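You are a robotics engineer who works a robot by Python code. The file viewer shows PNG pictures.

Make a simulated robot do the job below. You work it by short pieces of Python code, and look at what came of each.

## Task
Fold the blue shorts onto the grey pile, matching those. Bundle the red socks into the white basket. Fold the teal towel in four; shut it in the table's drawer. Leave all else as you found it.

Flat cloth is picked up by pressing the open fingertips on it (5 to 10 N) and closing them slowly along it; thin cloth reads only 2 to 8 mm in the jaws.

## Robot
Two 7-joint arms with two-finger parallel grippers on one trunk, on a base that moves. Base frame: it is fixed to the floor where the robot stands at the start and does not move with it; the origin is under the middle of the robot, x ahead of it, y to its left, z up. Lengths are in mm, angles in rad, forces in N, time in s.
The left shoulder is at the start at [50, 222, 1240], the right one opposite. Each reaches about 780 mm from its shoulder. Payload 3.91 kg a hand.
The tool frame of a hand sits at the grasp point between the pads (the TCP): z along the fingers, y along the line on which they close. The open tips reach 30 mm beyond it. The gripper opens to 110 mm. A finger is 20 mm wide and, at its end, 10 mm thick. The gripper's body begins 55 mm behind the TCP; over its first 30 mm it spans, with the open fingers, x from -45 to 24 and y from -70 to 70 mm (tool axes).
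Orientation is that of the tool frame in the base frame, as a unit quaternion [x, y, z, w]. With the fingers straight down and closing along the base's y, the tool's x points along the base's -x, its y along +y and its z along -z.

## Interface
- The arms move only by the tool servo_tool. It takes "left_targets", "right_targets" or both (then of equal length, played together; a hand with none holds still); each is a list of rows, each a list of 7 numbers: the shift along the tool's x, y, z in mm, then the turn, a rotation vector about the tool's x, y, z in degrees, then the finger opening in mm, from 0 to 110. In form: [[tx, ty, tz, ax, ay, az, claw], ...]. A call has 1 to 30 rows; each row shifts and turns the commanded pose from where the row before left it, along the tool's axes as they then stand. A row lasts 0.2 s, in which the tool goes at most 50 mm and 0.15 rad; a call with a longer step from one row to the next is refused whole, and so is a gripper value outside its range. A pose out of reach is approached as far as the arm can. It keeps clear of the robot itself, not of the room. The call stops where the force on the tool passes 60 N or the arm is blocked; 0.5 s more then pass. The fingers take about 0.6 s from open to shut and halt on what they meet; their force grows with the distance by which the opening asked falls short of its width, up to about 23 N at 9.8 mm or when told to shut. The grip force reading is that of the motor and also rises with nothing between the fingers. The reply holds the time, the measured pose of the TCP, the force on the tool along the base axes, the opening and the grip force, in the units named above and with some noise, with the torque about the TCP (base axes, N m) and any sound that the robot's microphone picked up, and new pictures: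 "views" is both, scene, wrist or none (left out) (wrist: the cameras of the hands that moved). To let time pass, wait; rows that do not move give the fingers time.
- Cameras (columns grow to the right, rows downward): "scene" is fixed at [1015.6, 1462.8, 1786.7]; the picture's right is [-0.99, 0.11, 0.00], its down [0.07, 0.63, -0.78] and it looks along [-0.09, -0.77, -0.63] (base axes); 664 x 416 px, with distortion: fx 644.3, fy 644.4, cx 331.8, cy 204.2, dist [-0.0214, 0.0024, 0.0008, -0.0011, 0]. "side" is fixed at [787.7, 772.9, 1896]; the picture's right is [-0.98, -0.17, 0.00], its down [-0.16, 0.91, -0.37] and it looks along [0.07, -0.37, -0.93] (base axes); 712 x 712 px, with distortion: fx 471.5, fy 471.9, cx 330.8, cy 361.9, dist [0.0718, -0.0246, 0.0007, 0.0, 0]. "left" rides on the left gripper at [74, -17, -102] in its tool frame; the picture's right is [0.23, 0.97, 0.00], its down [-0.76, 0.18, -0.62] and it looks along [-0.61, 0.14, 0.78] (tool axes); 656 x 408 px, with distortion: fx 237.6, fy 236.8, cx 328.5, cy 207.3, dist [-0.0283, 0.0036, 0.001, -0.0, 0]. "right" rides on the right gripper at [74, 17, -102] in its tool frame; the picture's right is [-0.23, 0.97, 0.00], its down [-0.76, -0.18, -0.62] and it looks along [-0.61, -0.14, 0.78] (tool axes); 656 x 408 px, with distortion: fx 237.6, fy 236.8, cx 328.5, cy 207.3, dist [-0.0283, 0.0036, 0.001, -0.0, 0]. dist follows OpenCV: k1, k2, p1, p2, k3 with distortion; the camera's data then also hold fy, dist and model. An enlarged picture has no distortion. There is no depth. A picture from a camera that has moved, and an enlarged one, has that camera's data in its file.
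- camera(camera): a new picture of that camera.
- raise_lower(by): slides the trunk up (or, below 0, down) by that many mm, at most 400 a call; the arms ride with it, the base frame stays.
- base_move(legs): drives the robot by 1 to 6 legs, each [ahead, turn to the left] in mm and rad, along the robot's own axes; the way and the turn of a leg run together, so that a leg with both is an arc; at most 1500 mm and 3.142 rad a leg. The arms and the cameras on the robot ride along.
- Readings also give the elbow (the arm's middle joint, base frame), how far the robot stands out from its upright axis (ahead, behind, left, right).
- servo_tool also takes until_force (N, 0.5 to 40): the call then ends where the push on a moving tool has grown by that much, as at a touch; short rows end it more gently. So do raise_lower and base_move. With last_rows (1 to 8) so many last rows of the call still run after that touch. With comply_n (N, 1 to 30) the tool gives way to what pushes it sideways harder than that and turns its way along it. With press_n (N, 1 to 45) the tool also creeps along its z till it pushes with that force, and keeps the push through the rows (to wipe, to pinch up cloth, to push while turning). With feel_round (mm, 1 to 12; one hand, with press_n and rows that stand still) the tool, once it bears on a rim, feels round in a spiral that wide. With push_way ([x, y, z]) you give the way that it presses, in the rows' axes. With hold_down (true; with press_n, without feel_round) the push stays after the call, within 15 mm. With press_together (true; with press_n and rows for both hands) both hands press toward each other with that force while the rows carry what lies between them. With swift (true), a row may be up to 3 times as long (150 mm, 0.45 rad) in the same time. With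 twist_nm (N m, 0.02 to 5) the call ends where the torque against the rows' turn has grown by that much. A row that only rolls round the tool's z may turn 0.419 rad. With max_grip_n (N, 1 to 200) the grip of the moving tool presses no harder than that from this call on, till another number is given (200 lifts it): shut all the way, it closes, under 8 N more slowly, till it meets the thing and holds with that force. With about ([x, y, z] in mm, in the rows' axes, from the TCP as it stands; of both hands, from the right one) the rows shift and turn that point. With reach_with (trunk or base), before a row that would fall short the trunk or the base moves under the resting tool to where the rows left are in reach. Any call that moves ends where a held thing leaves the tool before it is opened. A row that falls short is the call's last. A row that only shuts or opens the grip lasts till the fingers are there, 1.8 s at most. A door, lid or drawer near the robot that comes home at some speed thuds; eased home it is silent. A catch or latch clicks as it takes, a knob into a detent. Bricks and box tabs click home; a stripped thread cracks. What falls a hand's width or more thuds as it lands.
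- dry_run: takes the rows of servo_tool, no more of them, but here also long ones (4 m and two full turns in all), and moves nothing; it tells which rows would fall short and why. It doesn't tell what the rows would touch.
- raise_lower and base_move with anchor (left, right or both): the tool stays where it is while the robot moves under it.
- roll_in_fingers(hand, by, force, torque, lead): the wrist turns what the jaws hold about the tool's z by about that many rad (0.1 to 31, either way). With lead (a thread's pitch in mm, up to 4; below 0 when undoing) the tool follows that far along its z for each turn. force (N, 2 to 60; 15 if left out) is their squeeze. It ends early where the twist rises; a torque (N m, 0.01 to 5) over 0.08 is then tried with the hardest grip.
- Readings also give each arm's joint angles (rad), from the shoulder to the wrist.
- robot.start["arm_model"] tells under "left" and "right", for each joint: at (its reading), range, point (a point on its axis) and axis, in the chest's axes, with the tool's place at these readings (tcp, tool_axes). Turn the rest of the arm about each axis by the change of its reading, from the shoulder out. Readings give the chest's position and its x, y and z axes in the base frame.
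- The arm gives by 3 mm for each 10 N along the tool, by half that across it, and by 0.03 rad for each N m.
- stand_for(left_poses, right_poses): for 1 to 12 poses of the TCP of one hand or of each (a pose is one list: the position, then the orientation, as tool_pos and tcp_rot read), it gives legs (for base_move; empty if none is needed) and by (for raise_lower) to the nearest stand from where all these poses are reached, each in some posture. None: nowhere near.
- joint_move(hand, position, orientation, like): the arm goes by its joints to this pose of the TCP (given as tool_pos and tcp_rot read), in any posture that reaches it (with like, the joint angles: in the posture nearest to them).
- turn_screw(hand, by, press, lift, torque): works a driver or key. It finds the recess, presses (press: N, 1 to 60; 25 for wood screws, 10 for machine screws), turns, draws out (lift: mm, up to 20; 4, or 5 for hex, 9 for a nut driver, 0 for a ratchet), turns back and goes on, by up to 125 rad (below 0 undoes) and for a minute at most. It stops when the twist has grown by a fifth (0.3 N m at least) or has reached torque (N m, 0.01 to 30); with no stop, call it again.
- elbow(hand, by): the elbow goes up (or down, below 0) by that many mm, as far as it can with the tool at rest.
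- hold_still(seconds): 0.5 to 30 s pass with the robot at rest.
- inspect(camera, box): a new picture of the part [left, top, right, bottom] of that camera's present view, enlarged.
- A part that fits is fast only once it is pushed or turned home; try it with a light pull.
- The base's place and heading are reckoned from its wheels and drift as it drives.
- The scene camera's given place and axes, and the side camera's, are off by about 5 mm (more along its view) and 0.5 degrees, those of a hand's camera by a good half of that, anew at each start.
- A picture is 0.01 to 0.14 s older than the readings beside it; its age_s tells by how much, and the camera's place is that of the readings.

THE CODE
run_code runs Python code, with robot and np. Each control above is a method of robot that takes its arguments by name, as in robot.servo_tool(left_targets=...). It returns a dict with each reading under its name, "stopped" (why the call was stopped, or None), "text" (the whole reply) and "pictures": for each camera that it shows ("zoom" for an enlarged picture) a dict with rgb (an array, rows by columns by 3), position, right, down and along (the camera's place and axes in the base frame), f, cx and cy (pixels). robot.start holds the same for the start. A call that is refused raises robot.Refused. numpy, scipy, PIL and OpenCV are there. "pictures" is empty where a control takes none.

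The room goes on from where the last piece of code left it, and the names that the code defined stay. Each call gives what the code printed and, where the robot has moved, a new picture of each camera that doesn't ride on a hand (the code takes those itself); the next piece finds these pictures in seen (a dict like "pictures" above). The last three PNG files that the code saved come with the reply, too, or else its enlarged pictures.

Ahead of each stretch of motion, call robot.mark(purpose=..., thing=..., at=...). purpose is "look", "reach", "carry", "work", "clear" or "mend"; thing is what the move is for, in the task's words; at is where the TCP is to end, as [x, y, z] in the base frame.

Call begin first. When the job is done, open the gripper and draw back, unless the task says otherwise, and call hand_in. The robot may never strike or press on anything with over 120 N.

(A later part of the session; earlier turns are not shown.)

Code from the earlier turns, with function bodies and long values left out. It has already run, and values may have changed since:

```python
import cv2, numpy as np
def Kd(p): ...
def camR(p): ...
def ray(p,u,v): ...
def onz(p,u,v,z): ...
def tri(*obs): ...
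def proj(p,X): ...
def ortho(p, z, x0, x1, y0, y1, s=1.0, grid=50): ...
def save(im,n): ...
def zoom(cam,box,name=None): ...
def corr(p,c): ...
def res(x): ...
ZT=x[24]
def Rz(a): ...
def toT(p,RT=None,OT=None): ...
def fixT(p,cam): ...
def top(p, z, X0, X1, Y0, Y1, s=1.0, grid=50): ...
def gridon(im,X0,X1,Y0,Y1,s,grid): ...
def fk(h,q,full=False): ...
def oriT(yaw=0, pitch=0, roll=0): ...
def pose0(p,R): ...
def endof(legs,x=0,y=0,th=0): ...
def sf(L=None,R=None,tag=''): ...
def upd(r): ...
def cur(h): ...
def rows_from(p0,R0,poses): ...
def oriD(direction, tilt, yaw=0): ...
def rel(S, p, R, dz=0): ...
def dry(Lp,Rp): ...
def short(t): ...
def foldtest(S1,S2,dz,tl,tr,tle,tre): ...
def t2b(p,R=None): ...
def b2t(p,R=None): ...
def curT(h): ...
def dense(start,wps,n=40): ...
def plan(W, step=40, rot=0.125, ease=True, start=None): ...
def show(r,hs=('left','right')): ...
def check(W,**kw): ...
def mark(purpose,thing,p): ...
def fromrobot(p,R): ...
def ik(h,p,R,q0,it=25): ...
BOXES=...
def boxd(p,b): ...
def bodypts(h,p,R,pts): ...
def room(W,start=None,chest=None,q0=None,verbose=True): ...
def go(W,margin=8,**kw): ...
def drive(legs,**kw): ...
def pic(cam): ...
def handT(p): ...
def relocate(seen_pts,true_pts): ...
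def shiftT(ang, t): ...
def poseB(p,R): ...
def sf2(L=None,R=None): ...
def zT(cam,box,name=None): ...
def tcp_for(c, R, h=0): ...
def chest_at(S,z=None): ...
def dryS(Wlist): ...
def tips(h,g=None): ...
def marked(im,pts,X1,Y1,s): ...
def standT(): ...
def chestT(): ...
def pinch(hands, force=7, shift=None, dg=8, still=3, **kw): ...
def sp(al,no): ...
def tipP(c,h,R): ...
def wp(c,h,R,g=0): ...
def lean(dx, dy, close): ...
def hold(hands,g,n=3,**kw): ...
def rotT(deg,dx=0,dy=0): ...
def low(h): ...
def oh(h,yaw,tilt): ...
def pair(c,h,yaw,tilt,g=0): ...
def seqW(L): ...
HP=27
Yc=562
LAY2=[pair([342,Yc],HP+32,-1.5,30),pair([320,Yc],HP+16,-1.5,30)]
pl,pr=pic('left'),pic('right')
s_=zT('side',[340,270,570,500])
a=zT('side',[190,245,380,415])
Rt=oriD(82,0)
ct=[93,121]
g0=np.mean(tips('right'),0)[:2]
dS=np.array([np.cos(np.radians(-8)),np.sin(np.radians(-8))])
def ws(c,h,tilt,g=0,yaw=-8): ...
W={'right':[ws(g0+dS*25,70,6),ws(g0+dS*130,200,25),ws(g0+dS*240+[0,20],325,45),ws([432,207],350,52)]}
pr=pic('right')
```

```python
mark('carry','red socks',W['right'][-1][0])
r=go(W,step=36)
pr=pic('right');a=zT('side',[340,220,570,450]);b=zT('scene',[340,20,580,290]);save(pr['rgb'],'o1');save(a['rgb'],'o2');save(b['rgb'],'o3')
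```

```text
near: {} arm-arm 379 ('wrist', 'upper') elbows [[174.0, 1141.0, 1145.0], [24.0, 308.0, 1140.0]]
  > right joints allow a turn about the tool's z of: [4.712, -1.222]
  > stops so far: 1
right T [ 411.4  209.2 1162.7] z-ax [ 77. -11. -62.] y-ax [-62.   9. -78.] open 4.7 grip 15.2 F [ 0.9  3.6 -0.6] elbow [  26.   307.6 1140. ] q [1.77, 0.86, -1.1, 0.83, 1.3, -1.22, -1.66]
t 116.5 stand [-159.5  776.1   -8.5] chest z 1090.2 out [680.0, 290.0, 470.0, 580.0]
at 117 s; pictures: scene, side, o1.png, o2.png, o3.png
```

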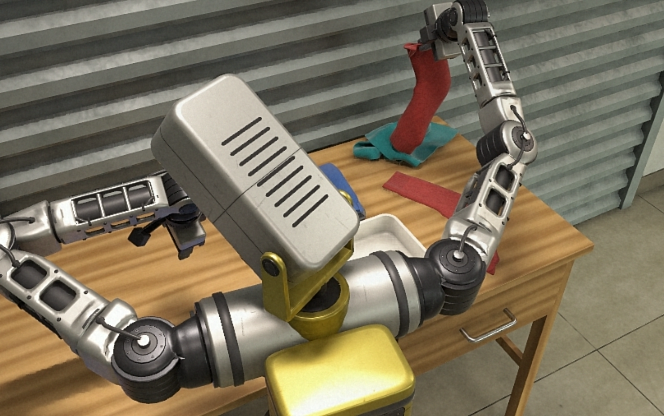

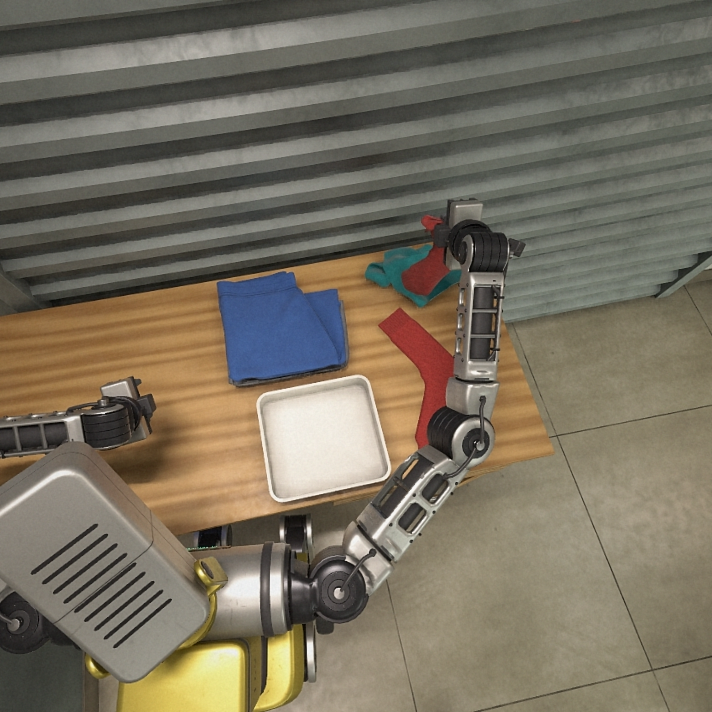

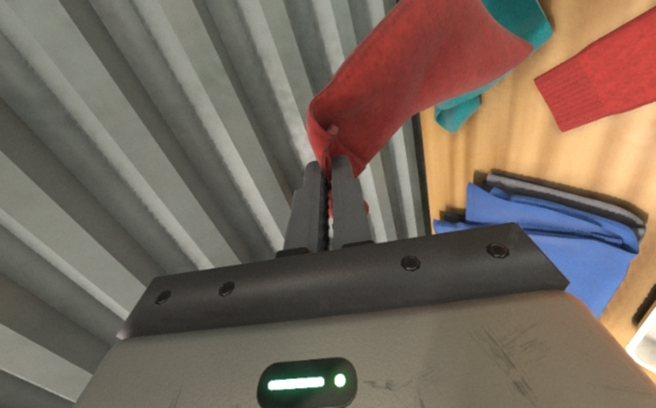

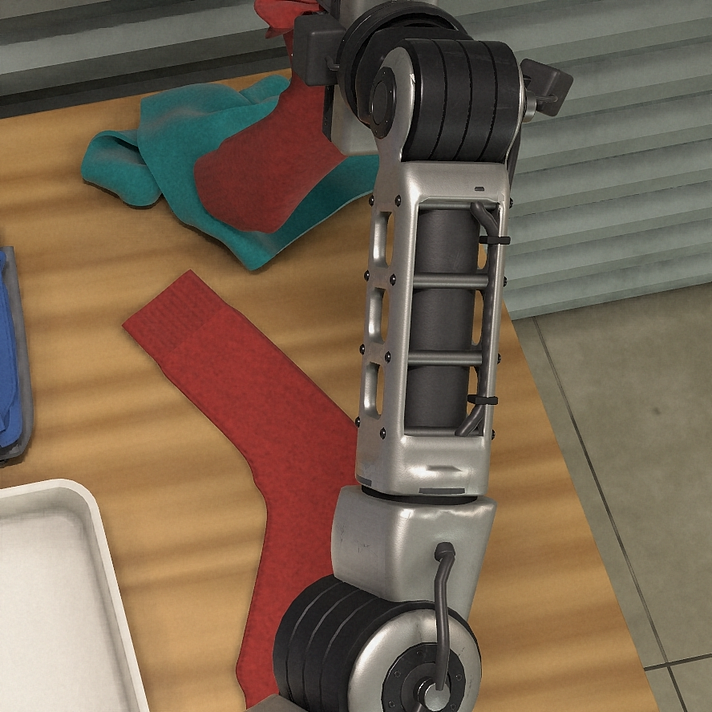

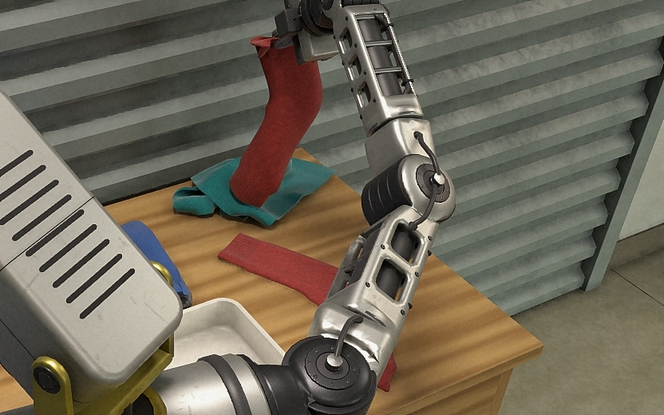

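```python
R_=handT(pr)
print(tri((a,196,172),(b,231,186),(R_,497,80))); print(tri((a,272,232),(b,260,206),(R_,536,48)))
c=zT('right',[400,0,620,140]);d=zT('scene',[375,105,460,175]);e=zT('side',[385,240,465,320])
print(np.mean(tips('right'),0))
```

```text
(array([476.8, 237.8, 867. ]), [13.2, 8.6, 20.8])
(array([430.5, 202.4, 851.7]), [14.6, 13.6, 6.6])
[ 434.6  205.9 1144. ]
at 117 s; pictures: 306_zoom.png, 307_zoom.png, 308_zoom.png
```

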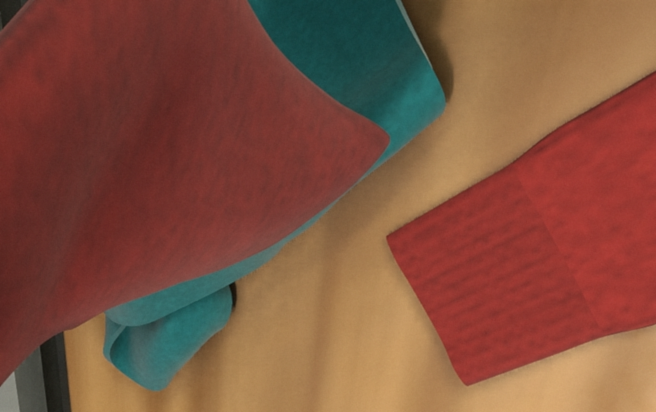

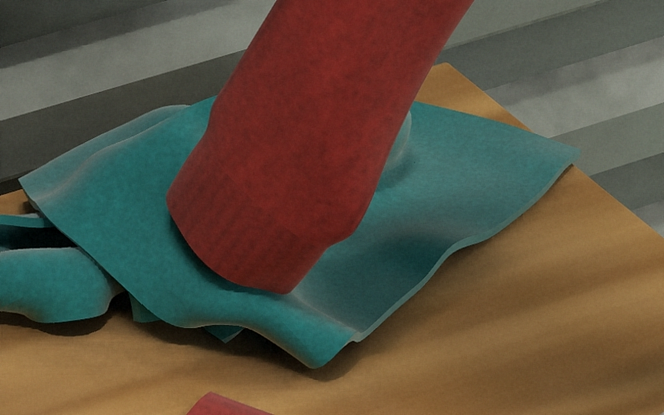

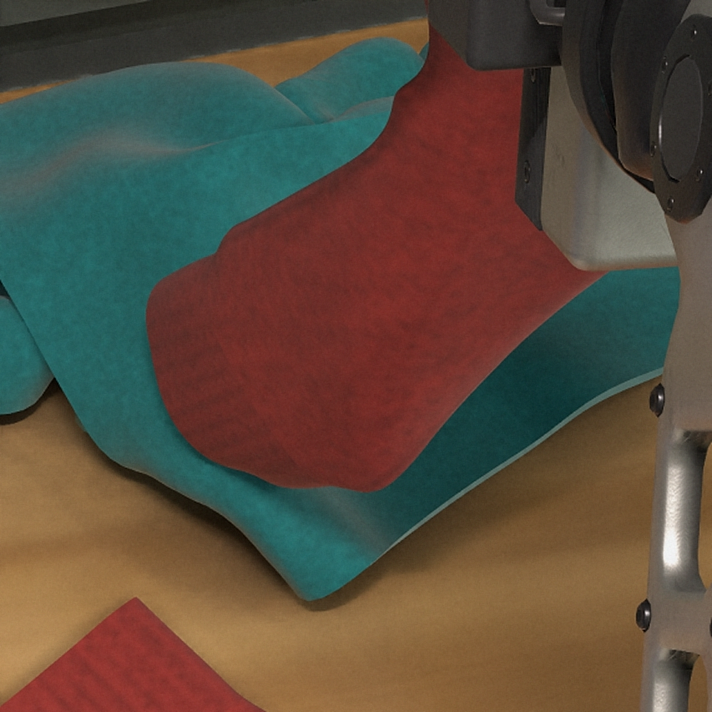

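```python
W={'right':[ws([416,240],343,50),ws([398,250],325,48)]}
mark('carry','red socks',ws([123,255],14,20)[0])
r=go(W,step=20)
pr=pic('right');a=zT('side',[340,220,520,400]);b=zT('scene',[330,40,520,220]);save(pr['rgb'],'o1');save(a['rgb'],'o2');save(b['rgb'],'o3')
```

```text
near: {} arm-arm 387 ('wrist', 'upper') elbows [[174.0, 1140.0, 1145.0], [-10.0, 284.0, 1123.0]]
  > right joints allow a turn about the tool's z of: [4.538, -1.571]
  > stops so far: 1
right T [ 375.9  252.7 1146.6] z-ax [ 74. -11. -67.] y-ax [-66.   9. -75.] open 4.7 grip 15.6 F [1.4 2.3 0.6] elbow [  -9.8  284.  1121. ] q [1.7, 1.01, -1.1, 1.22, 1.29, -1.31, -1.42]
t 118.8 stand [-159.4  776.1   -8.5] chest z 1090.2 out [640.0, 290.0, 470.0, 540.0]
at 119 s; pictures: scene, side, o1.png, o2.png, o3.png
```

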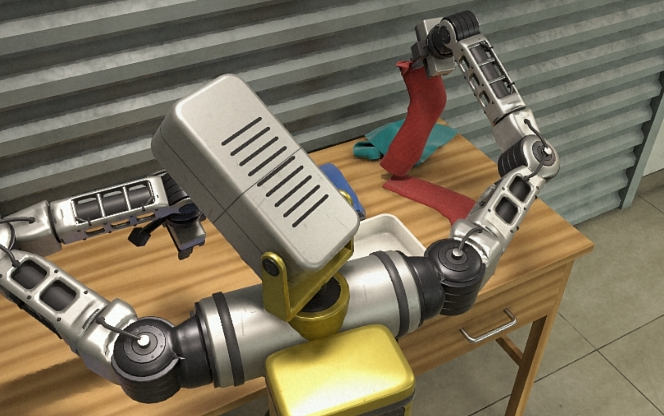

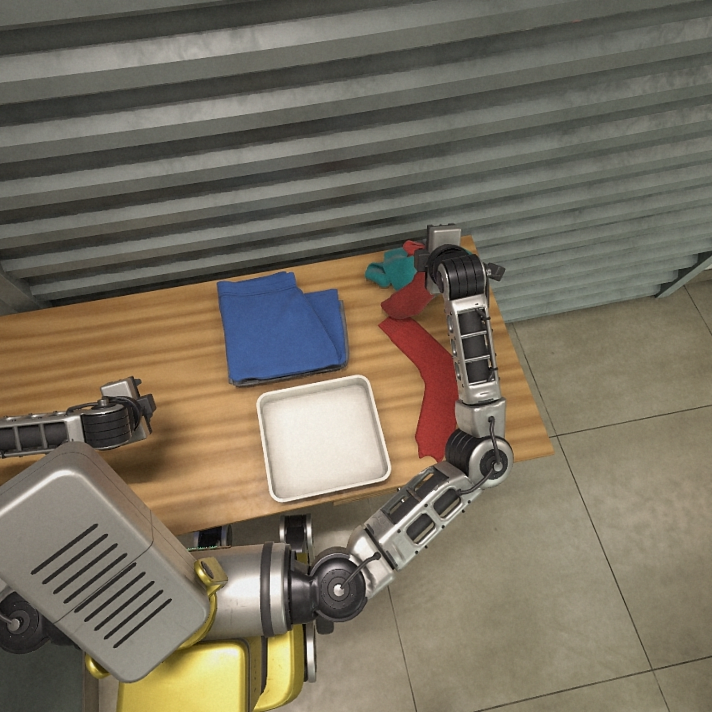

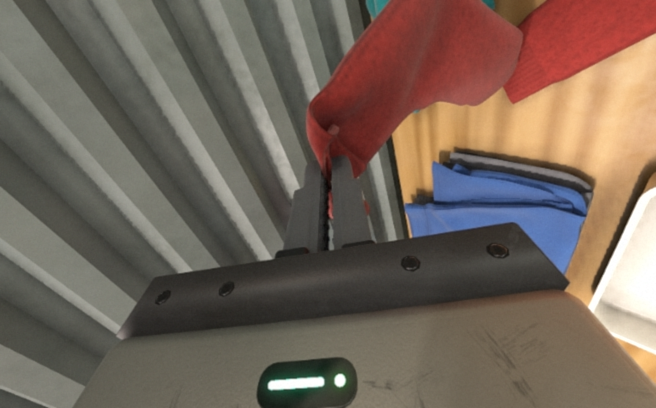

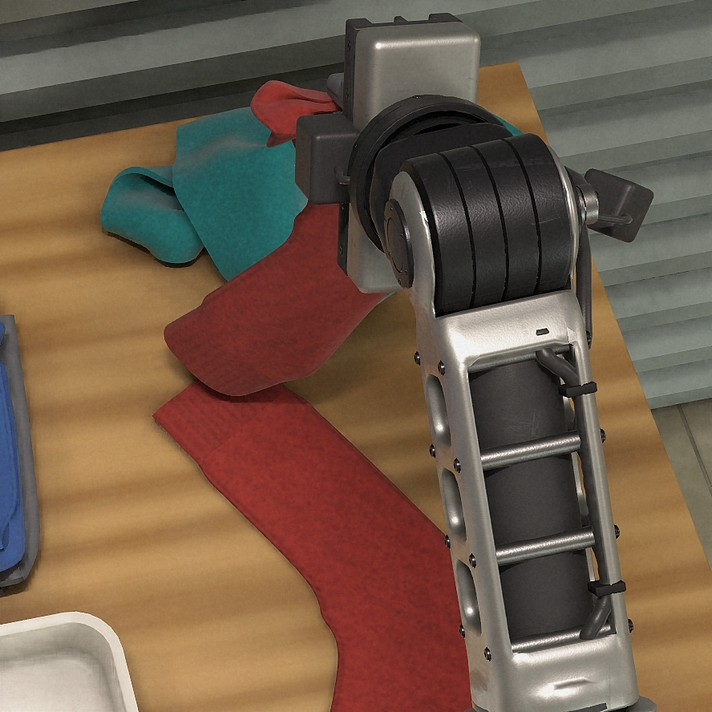

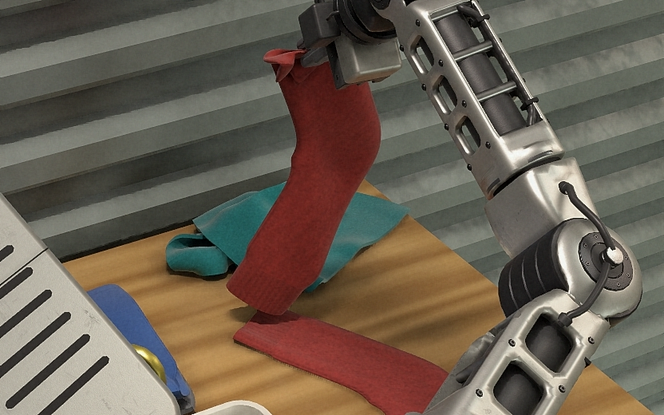

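```python
W={'right':[ws([372,251],285,45),ws([298,252],205,38),ws([208,254],110,30),ws([152,255],48,26),ws([126,255],18,25)]}
mark('carry','red socks',W['right'][-1][0])
r=go(W,step=26)
pr=pic('right');a=zT('side',[340,260,560,480]);save(pr['rgb'],'o1');save(top(a,ZT+8,0,480,60,400,s=1.6),'o2');save(top(handT(pr),ZT+8,0,480,60,400,s=1.6),'o3')
```

```text
near: {('right', 'table'): (57, 'hand')} arm-arm 412 ('wrist', 'upper') elbows [[174.0, 1140.0, 1145.0], [-238.0, 267.0, 1116.0]]
  > right joints allow a turn about the tool's z of: [4.189, -1.571]
  > stops so far: 1
right T [113.3 256.6 848.1] z-ax [ 42.  -5. -91.] y-ax [-90.  12. -42.] open 4.7 grip 15.7 F [ 0.7  2.3 -1. ] elbow [-239.   267.7 1115. ] q [1.16, 1.83, -1.49, 2.04, 1.4, -0.82, -1.3]
t 122.7 stand [-159.5  776.1   -8.5] chest z 1090.0 out [440.0, 290.0, 470.0, 580.0]
at 123 s; pictures: scene, side, o1.png, o2.png, o3.png
```

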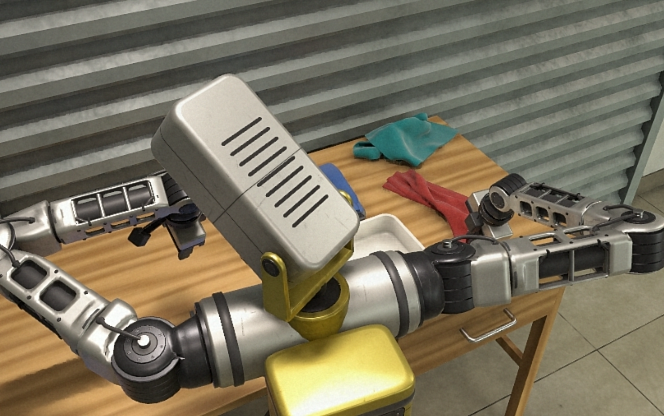

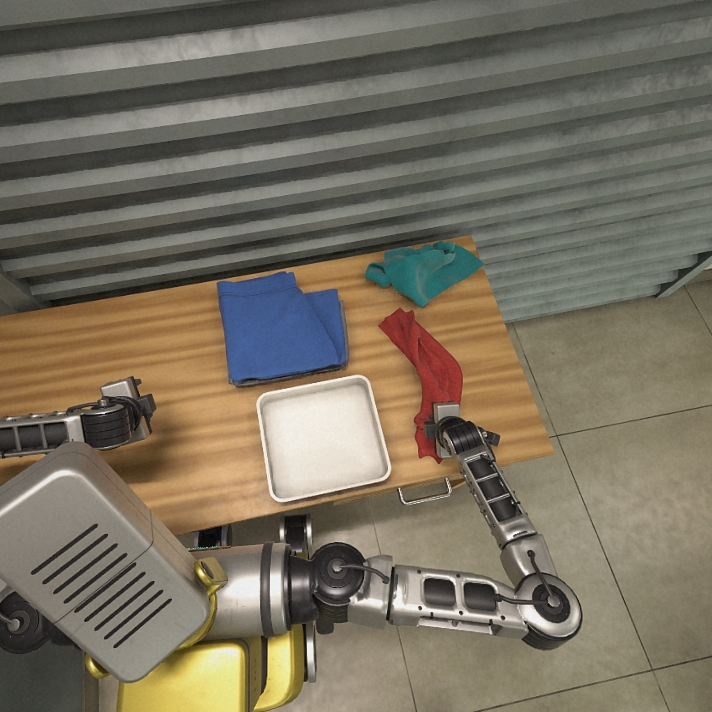

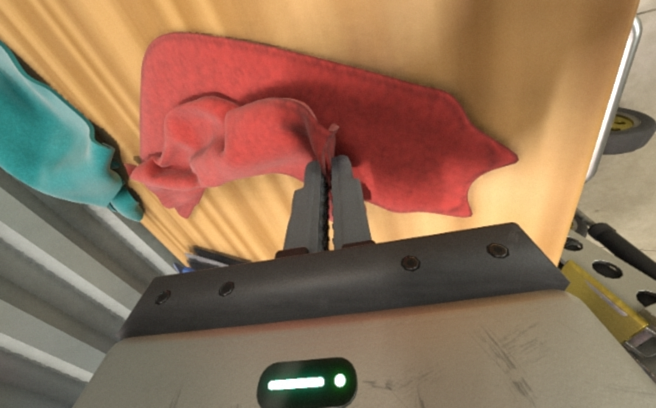

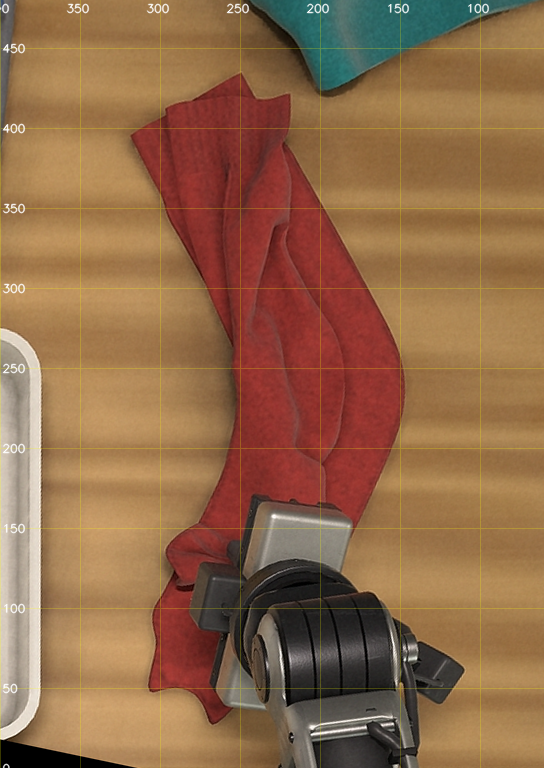

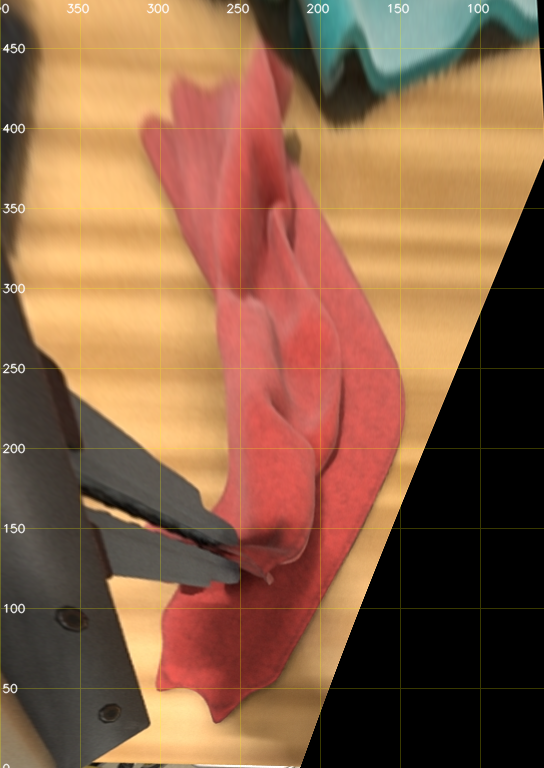

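```python
p,R=curT('right');up=R[:,1]*np.sign(R[2,1])
Rh=oriD(90,0)
W={'right':[(p+up*6,R,24),(p+up*8+[-4,0,4],R,44),(p+up*8-R[:,2]*40+[-6,0,10],R,56)]}
mark('clear','red socks',W['right'][-1][0]);r=go(W,step=14,quiet=True)
mark('reach','red socks',tcp_for([238,208],Rh,60))
r=go({'right':[(tcp_for([170,228],oh('right',-3,10),75),oh('right',-3,10),75),(tcp_for([238,208],Rh,62),Rh,84)]})
pr=pic('right');a=zT('side',[340,260,560,480]);save(pr['rgb'],'o1');save(top(a,ZT+8,0,480,60,400,s=1.6),'o2');save(marked(top(handT(pr),ZT+10,0,480,60,400,s=1.6),tips('right'),480,400,1.6),'o3')
```

```text
near: {} arm-arm 468 ('wrist', 'upper') elbows [[174.0, 1140.0, 1145.0], [-265.0, 279.0, 1124.0]]
near: {} arm-arm 416 ('wrist', 'upper') elbows [[174.0, 1140.0, 1145.0], [-43.0, 270.0, 1059.0]]
  > right joints allow a turn about the tool's z of: [4.712, -1.222]
  > stops so far: 1
right T [238.5 208.5 893.7] z-ax [   0.    1. -100.] y-ax [-100.    0.   -0.] open 82.5 grip 0.1 F [-0.6  0.8 -0.2] elbow [ -42.6  269.  1065. ] q [1.35, 1.13, -1.24, 1.16, 1.44, -1.65, -1.71]
t 126.0 stand [-159.5  776.1   -8.5] chest z 1090.3 out [540.0, 290.0, 470.0, 600.0]
at 126 s; pictures: scene, side, o1.png, o2.png, o3.png
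```

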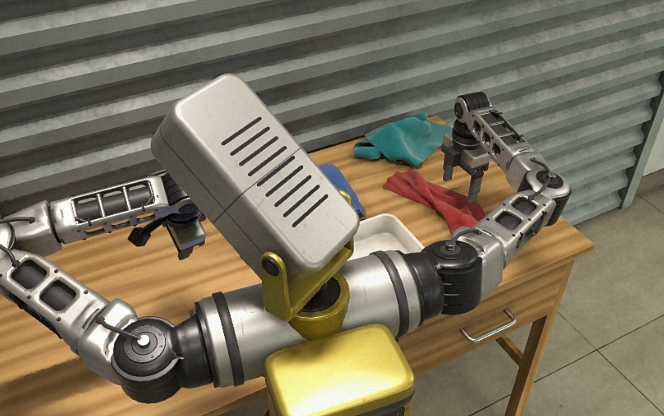

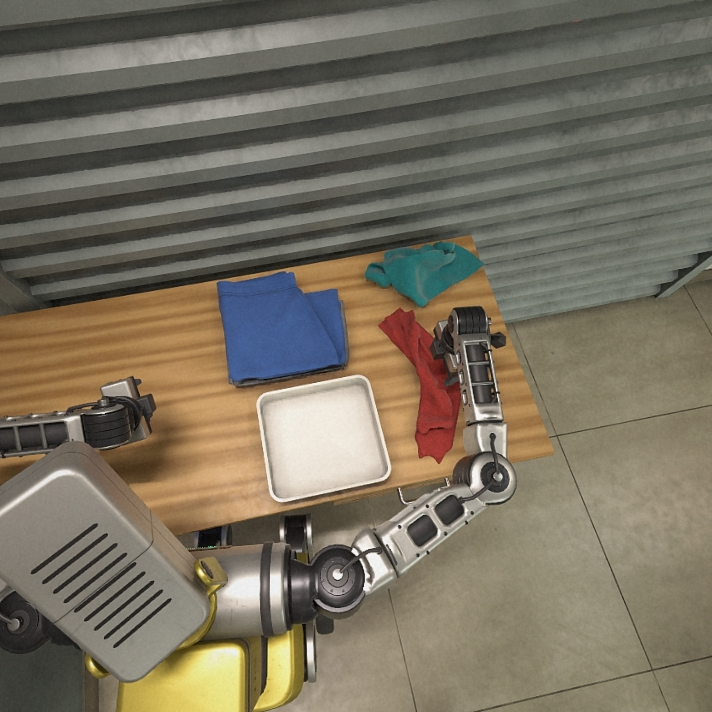

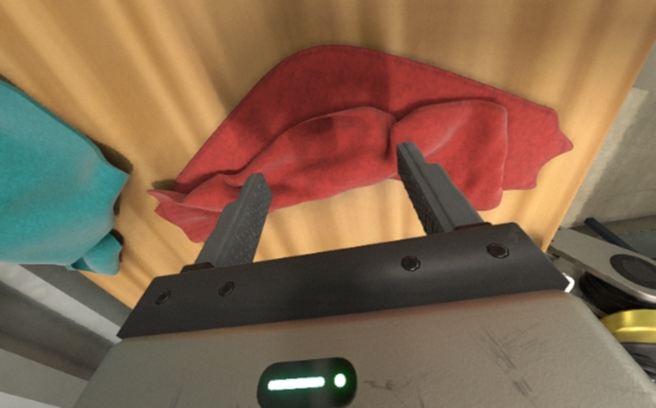

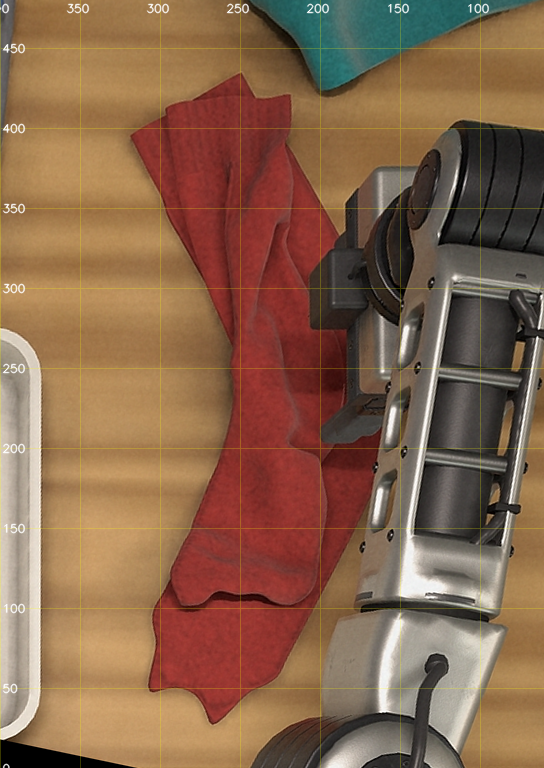

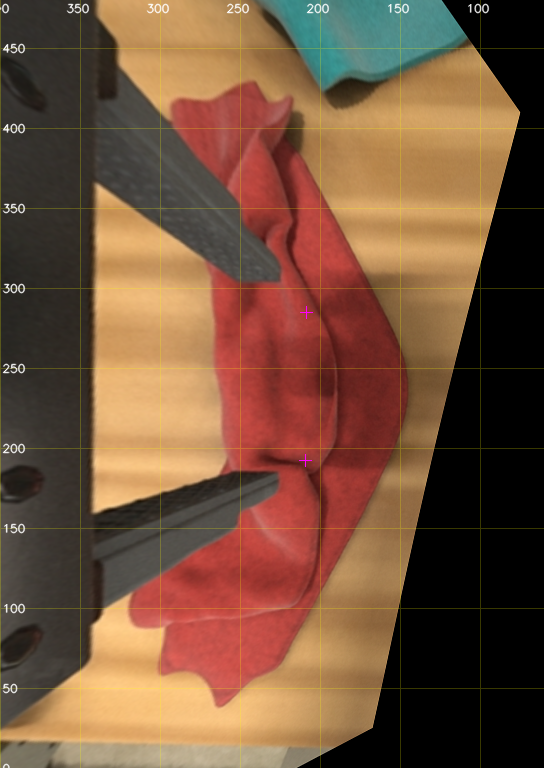

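```python
ch=[238,221]
mark('reach','red socks',tcp_for(ch,Rh,6))
r=go({'right':[(tcp_for(ch,Rh,30),Rh,84),(tcp_for(ch,Rh,12),Rh,84)]},step=22,quiet=True)
mark('work','red socks',tcp_for(ch,Rh,4))
r=pinch(['right'],force=8,dg=8,still=4)
W={'right':[ws([240,221],80,3,yaw=0),ws([280,205],180,18,yaw=0),ws([340,185],232,32,yaw=0)]}
mark('work','red socks',W['right'][-1][0])
r=go(W,step=28)
pr=pic('right');a=zT('side',[340,240,540,440]);b=zT('scene',[350,60,560,260]);save(pr['rgb'],'o1');save(a['rgb'],'o2');save(b['rgb'],'o3')
```

```text
near: {} arm-arm 418 ('wrist', 'upper') elbows [[174.0, 1140.0, 1145.0], [-46.0, 270.0, 1050.0]]
  > left_mean force: [-0.09, -1.22, -2.57]
  > right_mean force: [0.67, 0.24, 7.17]
  > right joints allow a turn about the tool's z of: [4.712, -1.222]
  > stops so far: 1
right T [238.1 220.5 835. ] z-ax [   0.   -1. -100.] y-ax [-100.   -0.   -0.] open 9.0 grip 18.9 F [1.  0.5 8.1] elbow [ -45.1  270.9 1045. ] q [1.21, 1.13, -1.25, 1.2, 1.42, -1.5, -1.67]
t 133.0 stand [-159.9  776.8   -8.5] chest z 1090.3 out [530.0, 290.0, 470.0, 590.0]
right tip low z over table 2.9
near: {} arm-arm 405 ('wrist', 'upper') elbows [[174.0, 1141.0, 1145.0], [-23.0, 277.0, 1101.0]]
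  > right joints allow a turn about the tool's z of: [4.887, -1.047]
  > stops so far: 1
right T [ 324.1  183.1 1055.4] z-ax [ 53.   0. -85.] y-ax [-85.   0. -53.] open 8.7 grip 18.9 F [ 1.7  3.1 -2.4] elbow [ -21.9  276.6 1100. ] q [1.57, 1.06, -1.03, 0.99, 1.41, -1.48, -1.83]
t 135.7 stand [-159.5  776.1   -8.5] chest z 1090.5 out [600.0, 290.0, 470.0, 620.0]
at 136 s; pictures: scene, side, o1.png, o2.png, o3.png
```

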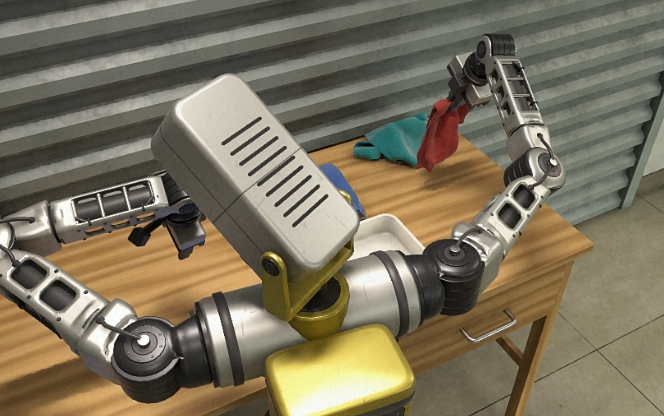

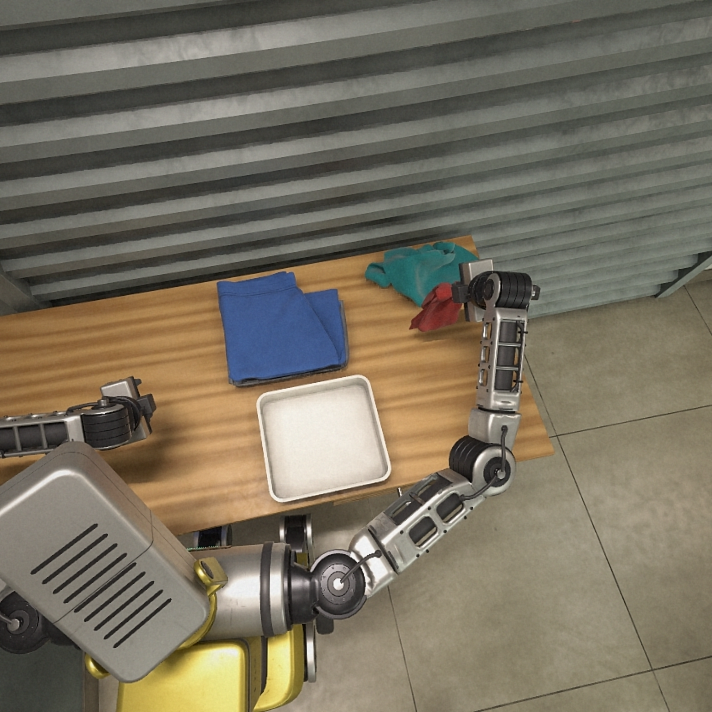

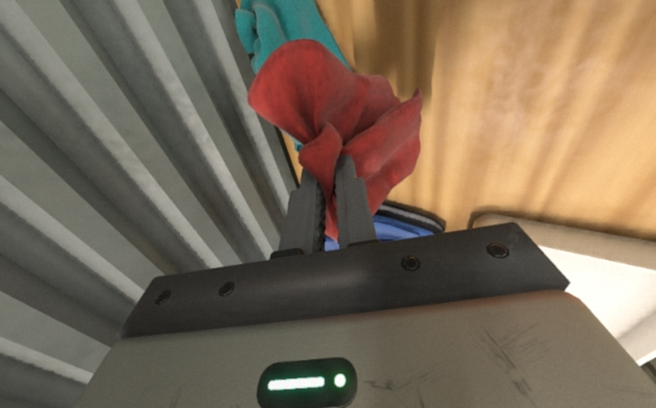

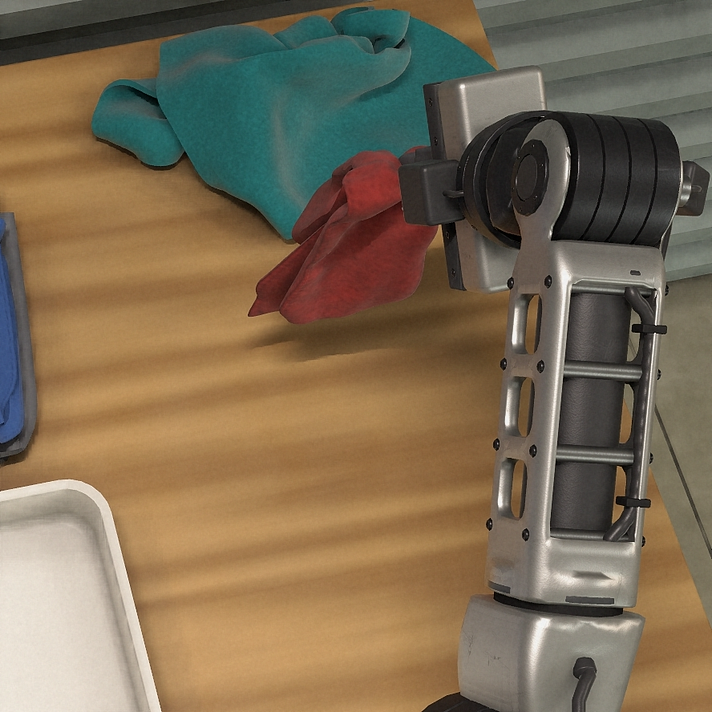

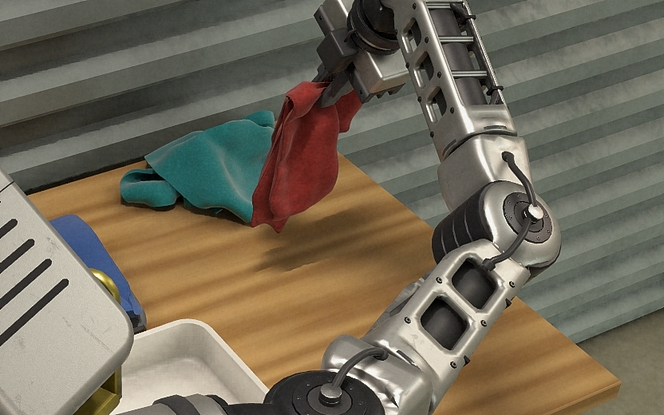

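```python
W={'right':[ws([345,185],185,34,yaw=0),ws([305,185],145,33,yaw=0),ws([215,185],68,30,yaw=0),ws([160,185],22,28,yaw=0),ws([145,185],17,28,yaw=0)]}
mark('work','red socks',W['right'][-1][0])
r=go(W,step=26,quiet=True)
p,R=curT('right');up=R[:,1]*np.sign(R[2,1])
W={'right':[(p+up*6,R,24),(p+up*8+[-4,0,4],R,44),(p+up*8-R[:,2]*45+[-6,0,12],R,56)]}
mark('clear','red socks',W['right'][-1][0]);r=go(W,step=14,quiet=True)
Rh=oriD(98,0)
mark('reach','red socks',tcp_for([215,200],Rh,70))
r=go({'right':[(tcp_for([165,192],oh('right',4,12),82),oh('right',4,12),80),(tcp_for([212,200],Rh,70),Rh,100)]})
pr=pic('right');a=zT('side',[360,280,540,460]);save(pr['rgb'],'o1');save(a['rgb'],'o2');save(marked(top(handT(pr),ZT+15,30,400,60,400,s=1.8),tips('right'),400,400,1.8),'o3')
```

```text
near: {('right', 'table'): (52, 'hand')} arm-arm 414 ('wrist', 'upper') elbows [[174.0, 1140.0, 1145.0], [-215.0, 261.0, 1120.0]]
near: {} arm-arm 464 ('wrist', 'upper') elbows [[174.0, 1140.0, 1145.0], [-245.0, 273.0, 1136.0]]
near: {} arm-arm 425 ('wrist', 'upper') elbows [[174.0, 1140.0, 1145.0], [-66.0, 264.0, 1045.0]]
  > right joints allow a turn about the tool's z of: [4.887, -1.047]
  > stops so far: 1
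right T [211.9 200.4 902.5] z-ax [   0.    0. -100.] y-ax [-99. -14.  -0.] open 99.8 grip 0.1 F [ 1.   2.5 -1.9] elbow [ -65.8  263.3 1049. ] q [1.15, 1.19, -0.94, 1.25, 1.35, -1.74, -1.87]
t 142.1 stand [-159.6  776.1   -8.5] chest z 1089.8 out [520.0, 290.0, 470.0, 620.0]
at 142 s; pictures: scene, side, o1.png, o2.png, o3.png
```

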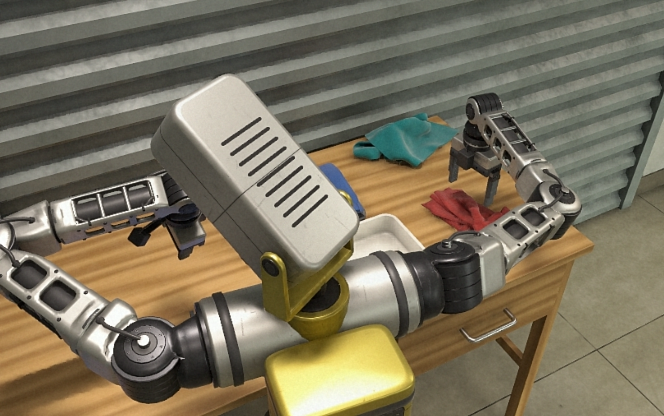

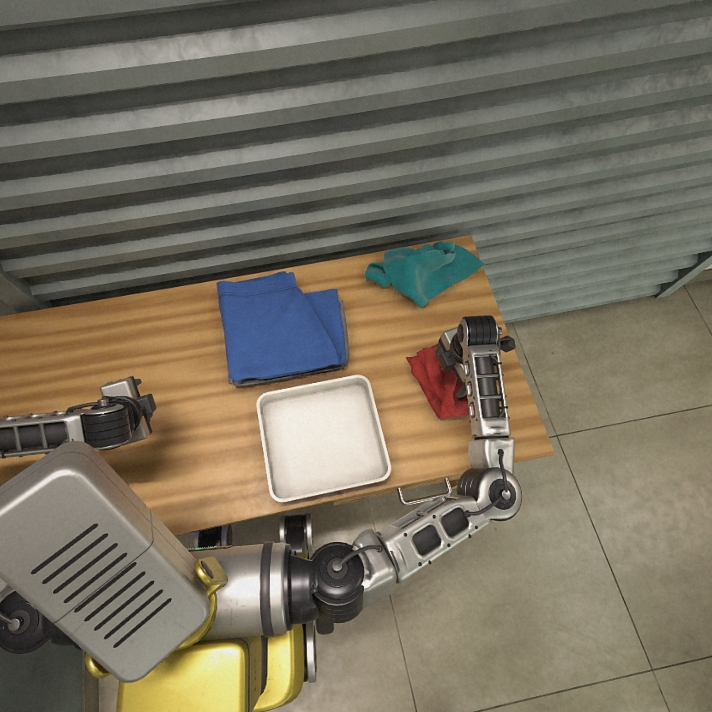

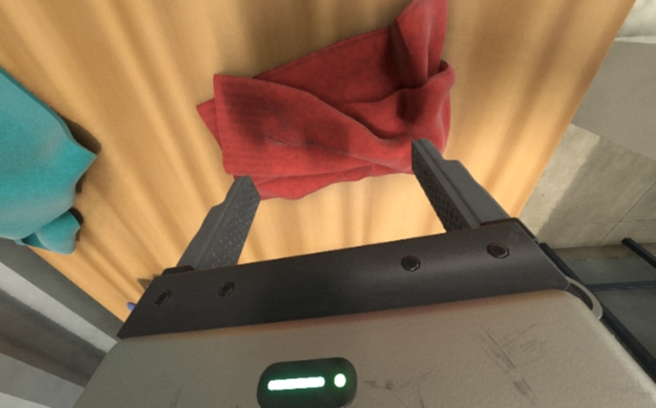

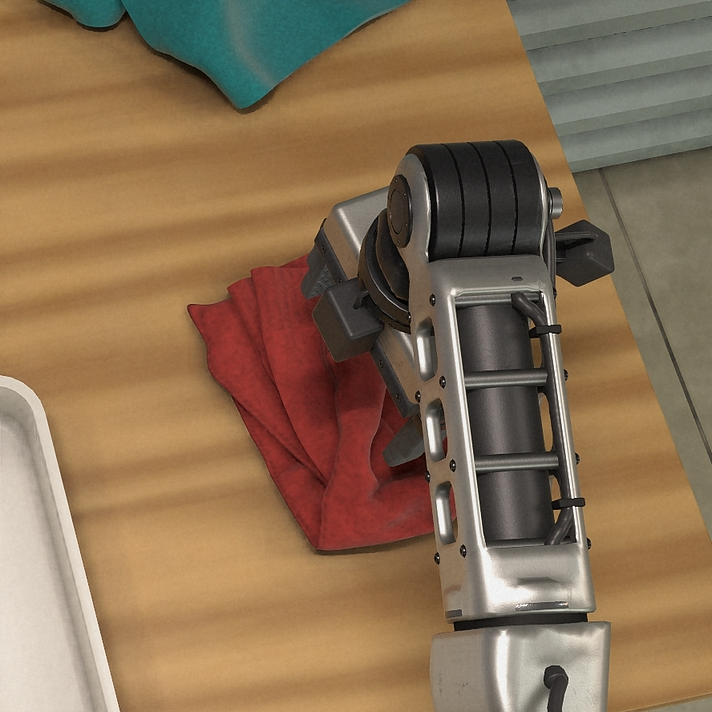

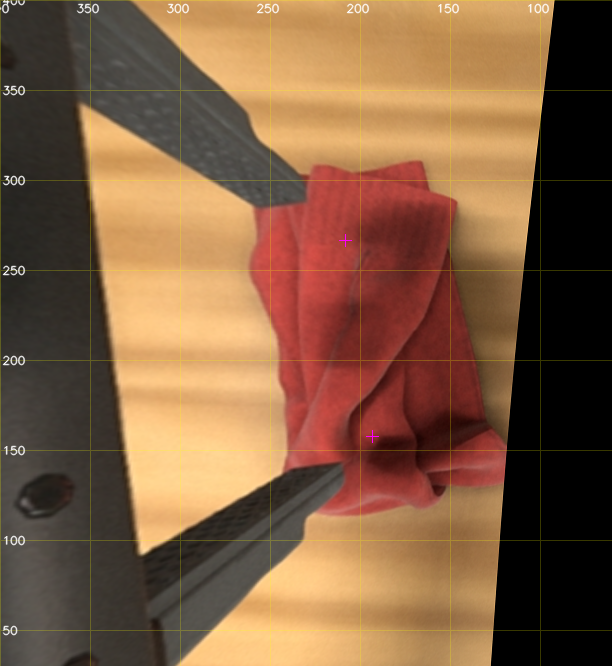

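```python
ch=[213,199]
mark('reach','red socks',tcp_for(ch,Rh,8))
r=go({'right':[(tcp_for(ch,Rh,34),Rh,100),(tcp_for(ch,Rh,16),Rh,100)]},step=24,quiet=True)
mark('work','red socks',tcp_for(ch,Rh,6))
r=pinch(['right'],force=9,dg=9,still=4)
pr=pic('right');save(pr['rgb'],'o1')
W={'right':[ws([213,202],70,0,yaw=8),ws([195,260],135,0,yaw=6),ws([135,430],140,-6,yaw=2),ws([105,513],105,-10,yaw=0)]}
mark('carry','red socks',W['right'][-1][0])
print(check(W));room(W)
```

```text
near: {} arm-arm 426 ('wrist', 'upper') elbows [[174.0, 1140.0, 1145.0], [-68.0, 266.0, 1034.0]]
  > left_mean force: [0.2, -1.29, -1.86]
  > right_mean force: [1.51, 0.45, 8.05]
  > right joints allow a turn about the tool's z of: [4.887, -1.047]
  > stops so far: 1
right T [212.8 199.  839.5] z-ax [   0.   -0. -100.] y-ax [-99. -14.  -0.] open 14.3 grip 19.4 F [0.5 1.8 9. ] elbow [ -67.9  266.2 1031. ] q [1.01, 1.18, -0.96, 1.22, 1.35, -1.58, -1.88]
t 149.2 stand [-160.   776.8   -8.5] chest z 1089.9 out [510.0, 290.0, 470.0, 620.0]
right tip low z over table 7.5
(12, 'every row is in reach')
near: {('right', 'basket'): (39, 'tip')} arm-arm 243 ('wrist', 'wrist') elbows [[173.0, 1141.0, 1145.0], [-13.0, 287.0, 1037.0]]
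at 149 s; pictures: scene, side, o1.png
```

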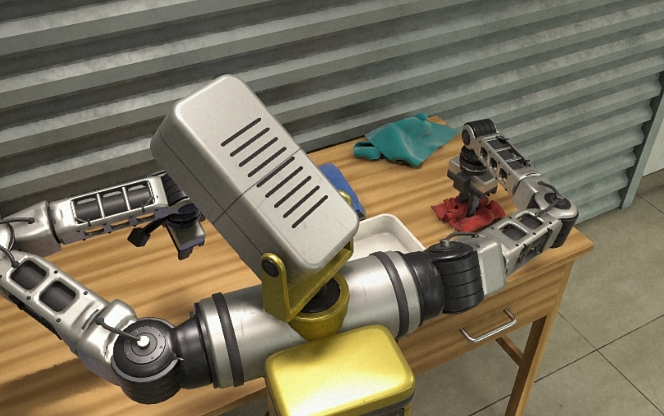

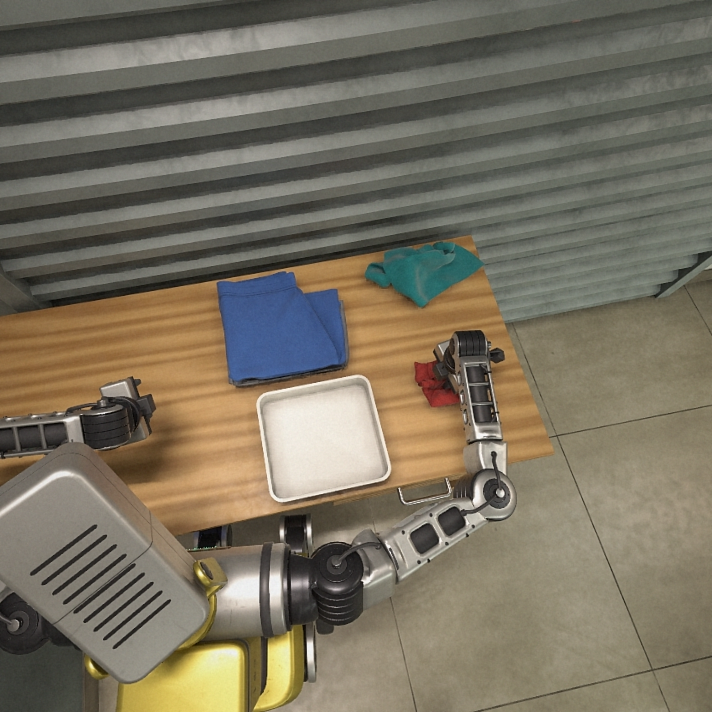

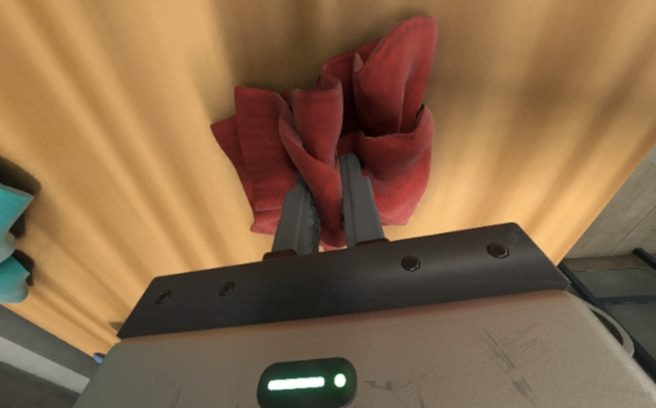

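```python
mark('carry','red socks',ws([150,515],25,-25)[0])
r=go({'right':[ws([213,202],70,0,yaw=8),ws([195,255],150,0,yaw=6)]},step=28)
pr=pic('right');a=zT('side',[340,280,540,460]);b=zT('scene',[380,90,560,270]);save(pr['rgb'],'o1');save(a['rgb'],'o2');save(b['rgb'],'o3')
```

```text
near: {} arm-arm 425 ('wrist', 'upper') elbows [[173.0, 1141.0, 1145.0], [-73.0, 261.0, 1066.0]]
  > right joints allow a turn about the tool's z of: [4.538, -1.396]
  > stops so far: 1
right T [195.  254.8 977.9] z-ax [   0.    0. -100.] y-ax [-99. -11.  -0.] open 13.9 grip 18.2 F [ 0.3 -0.2 -2.7] elbow [ -74.3  260.  1063. ] q [1.22, 1.23, -0.84, 1.5, 1.42, -1.95, -1.63]
t 151.0 stand [-159.5  776.1   -8.5] chest z 1089.8 out [490.0, 290.0, 470.0, 560.0]
at 151 s; pictures: scene, side, o1.png, o2.png, o3.png
```

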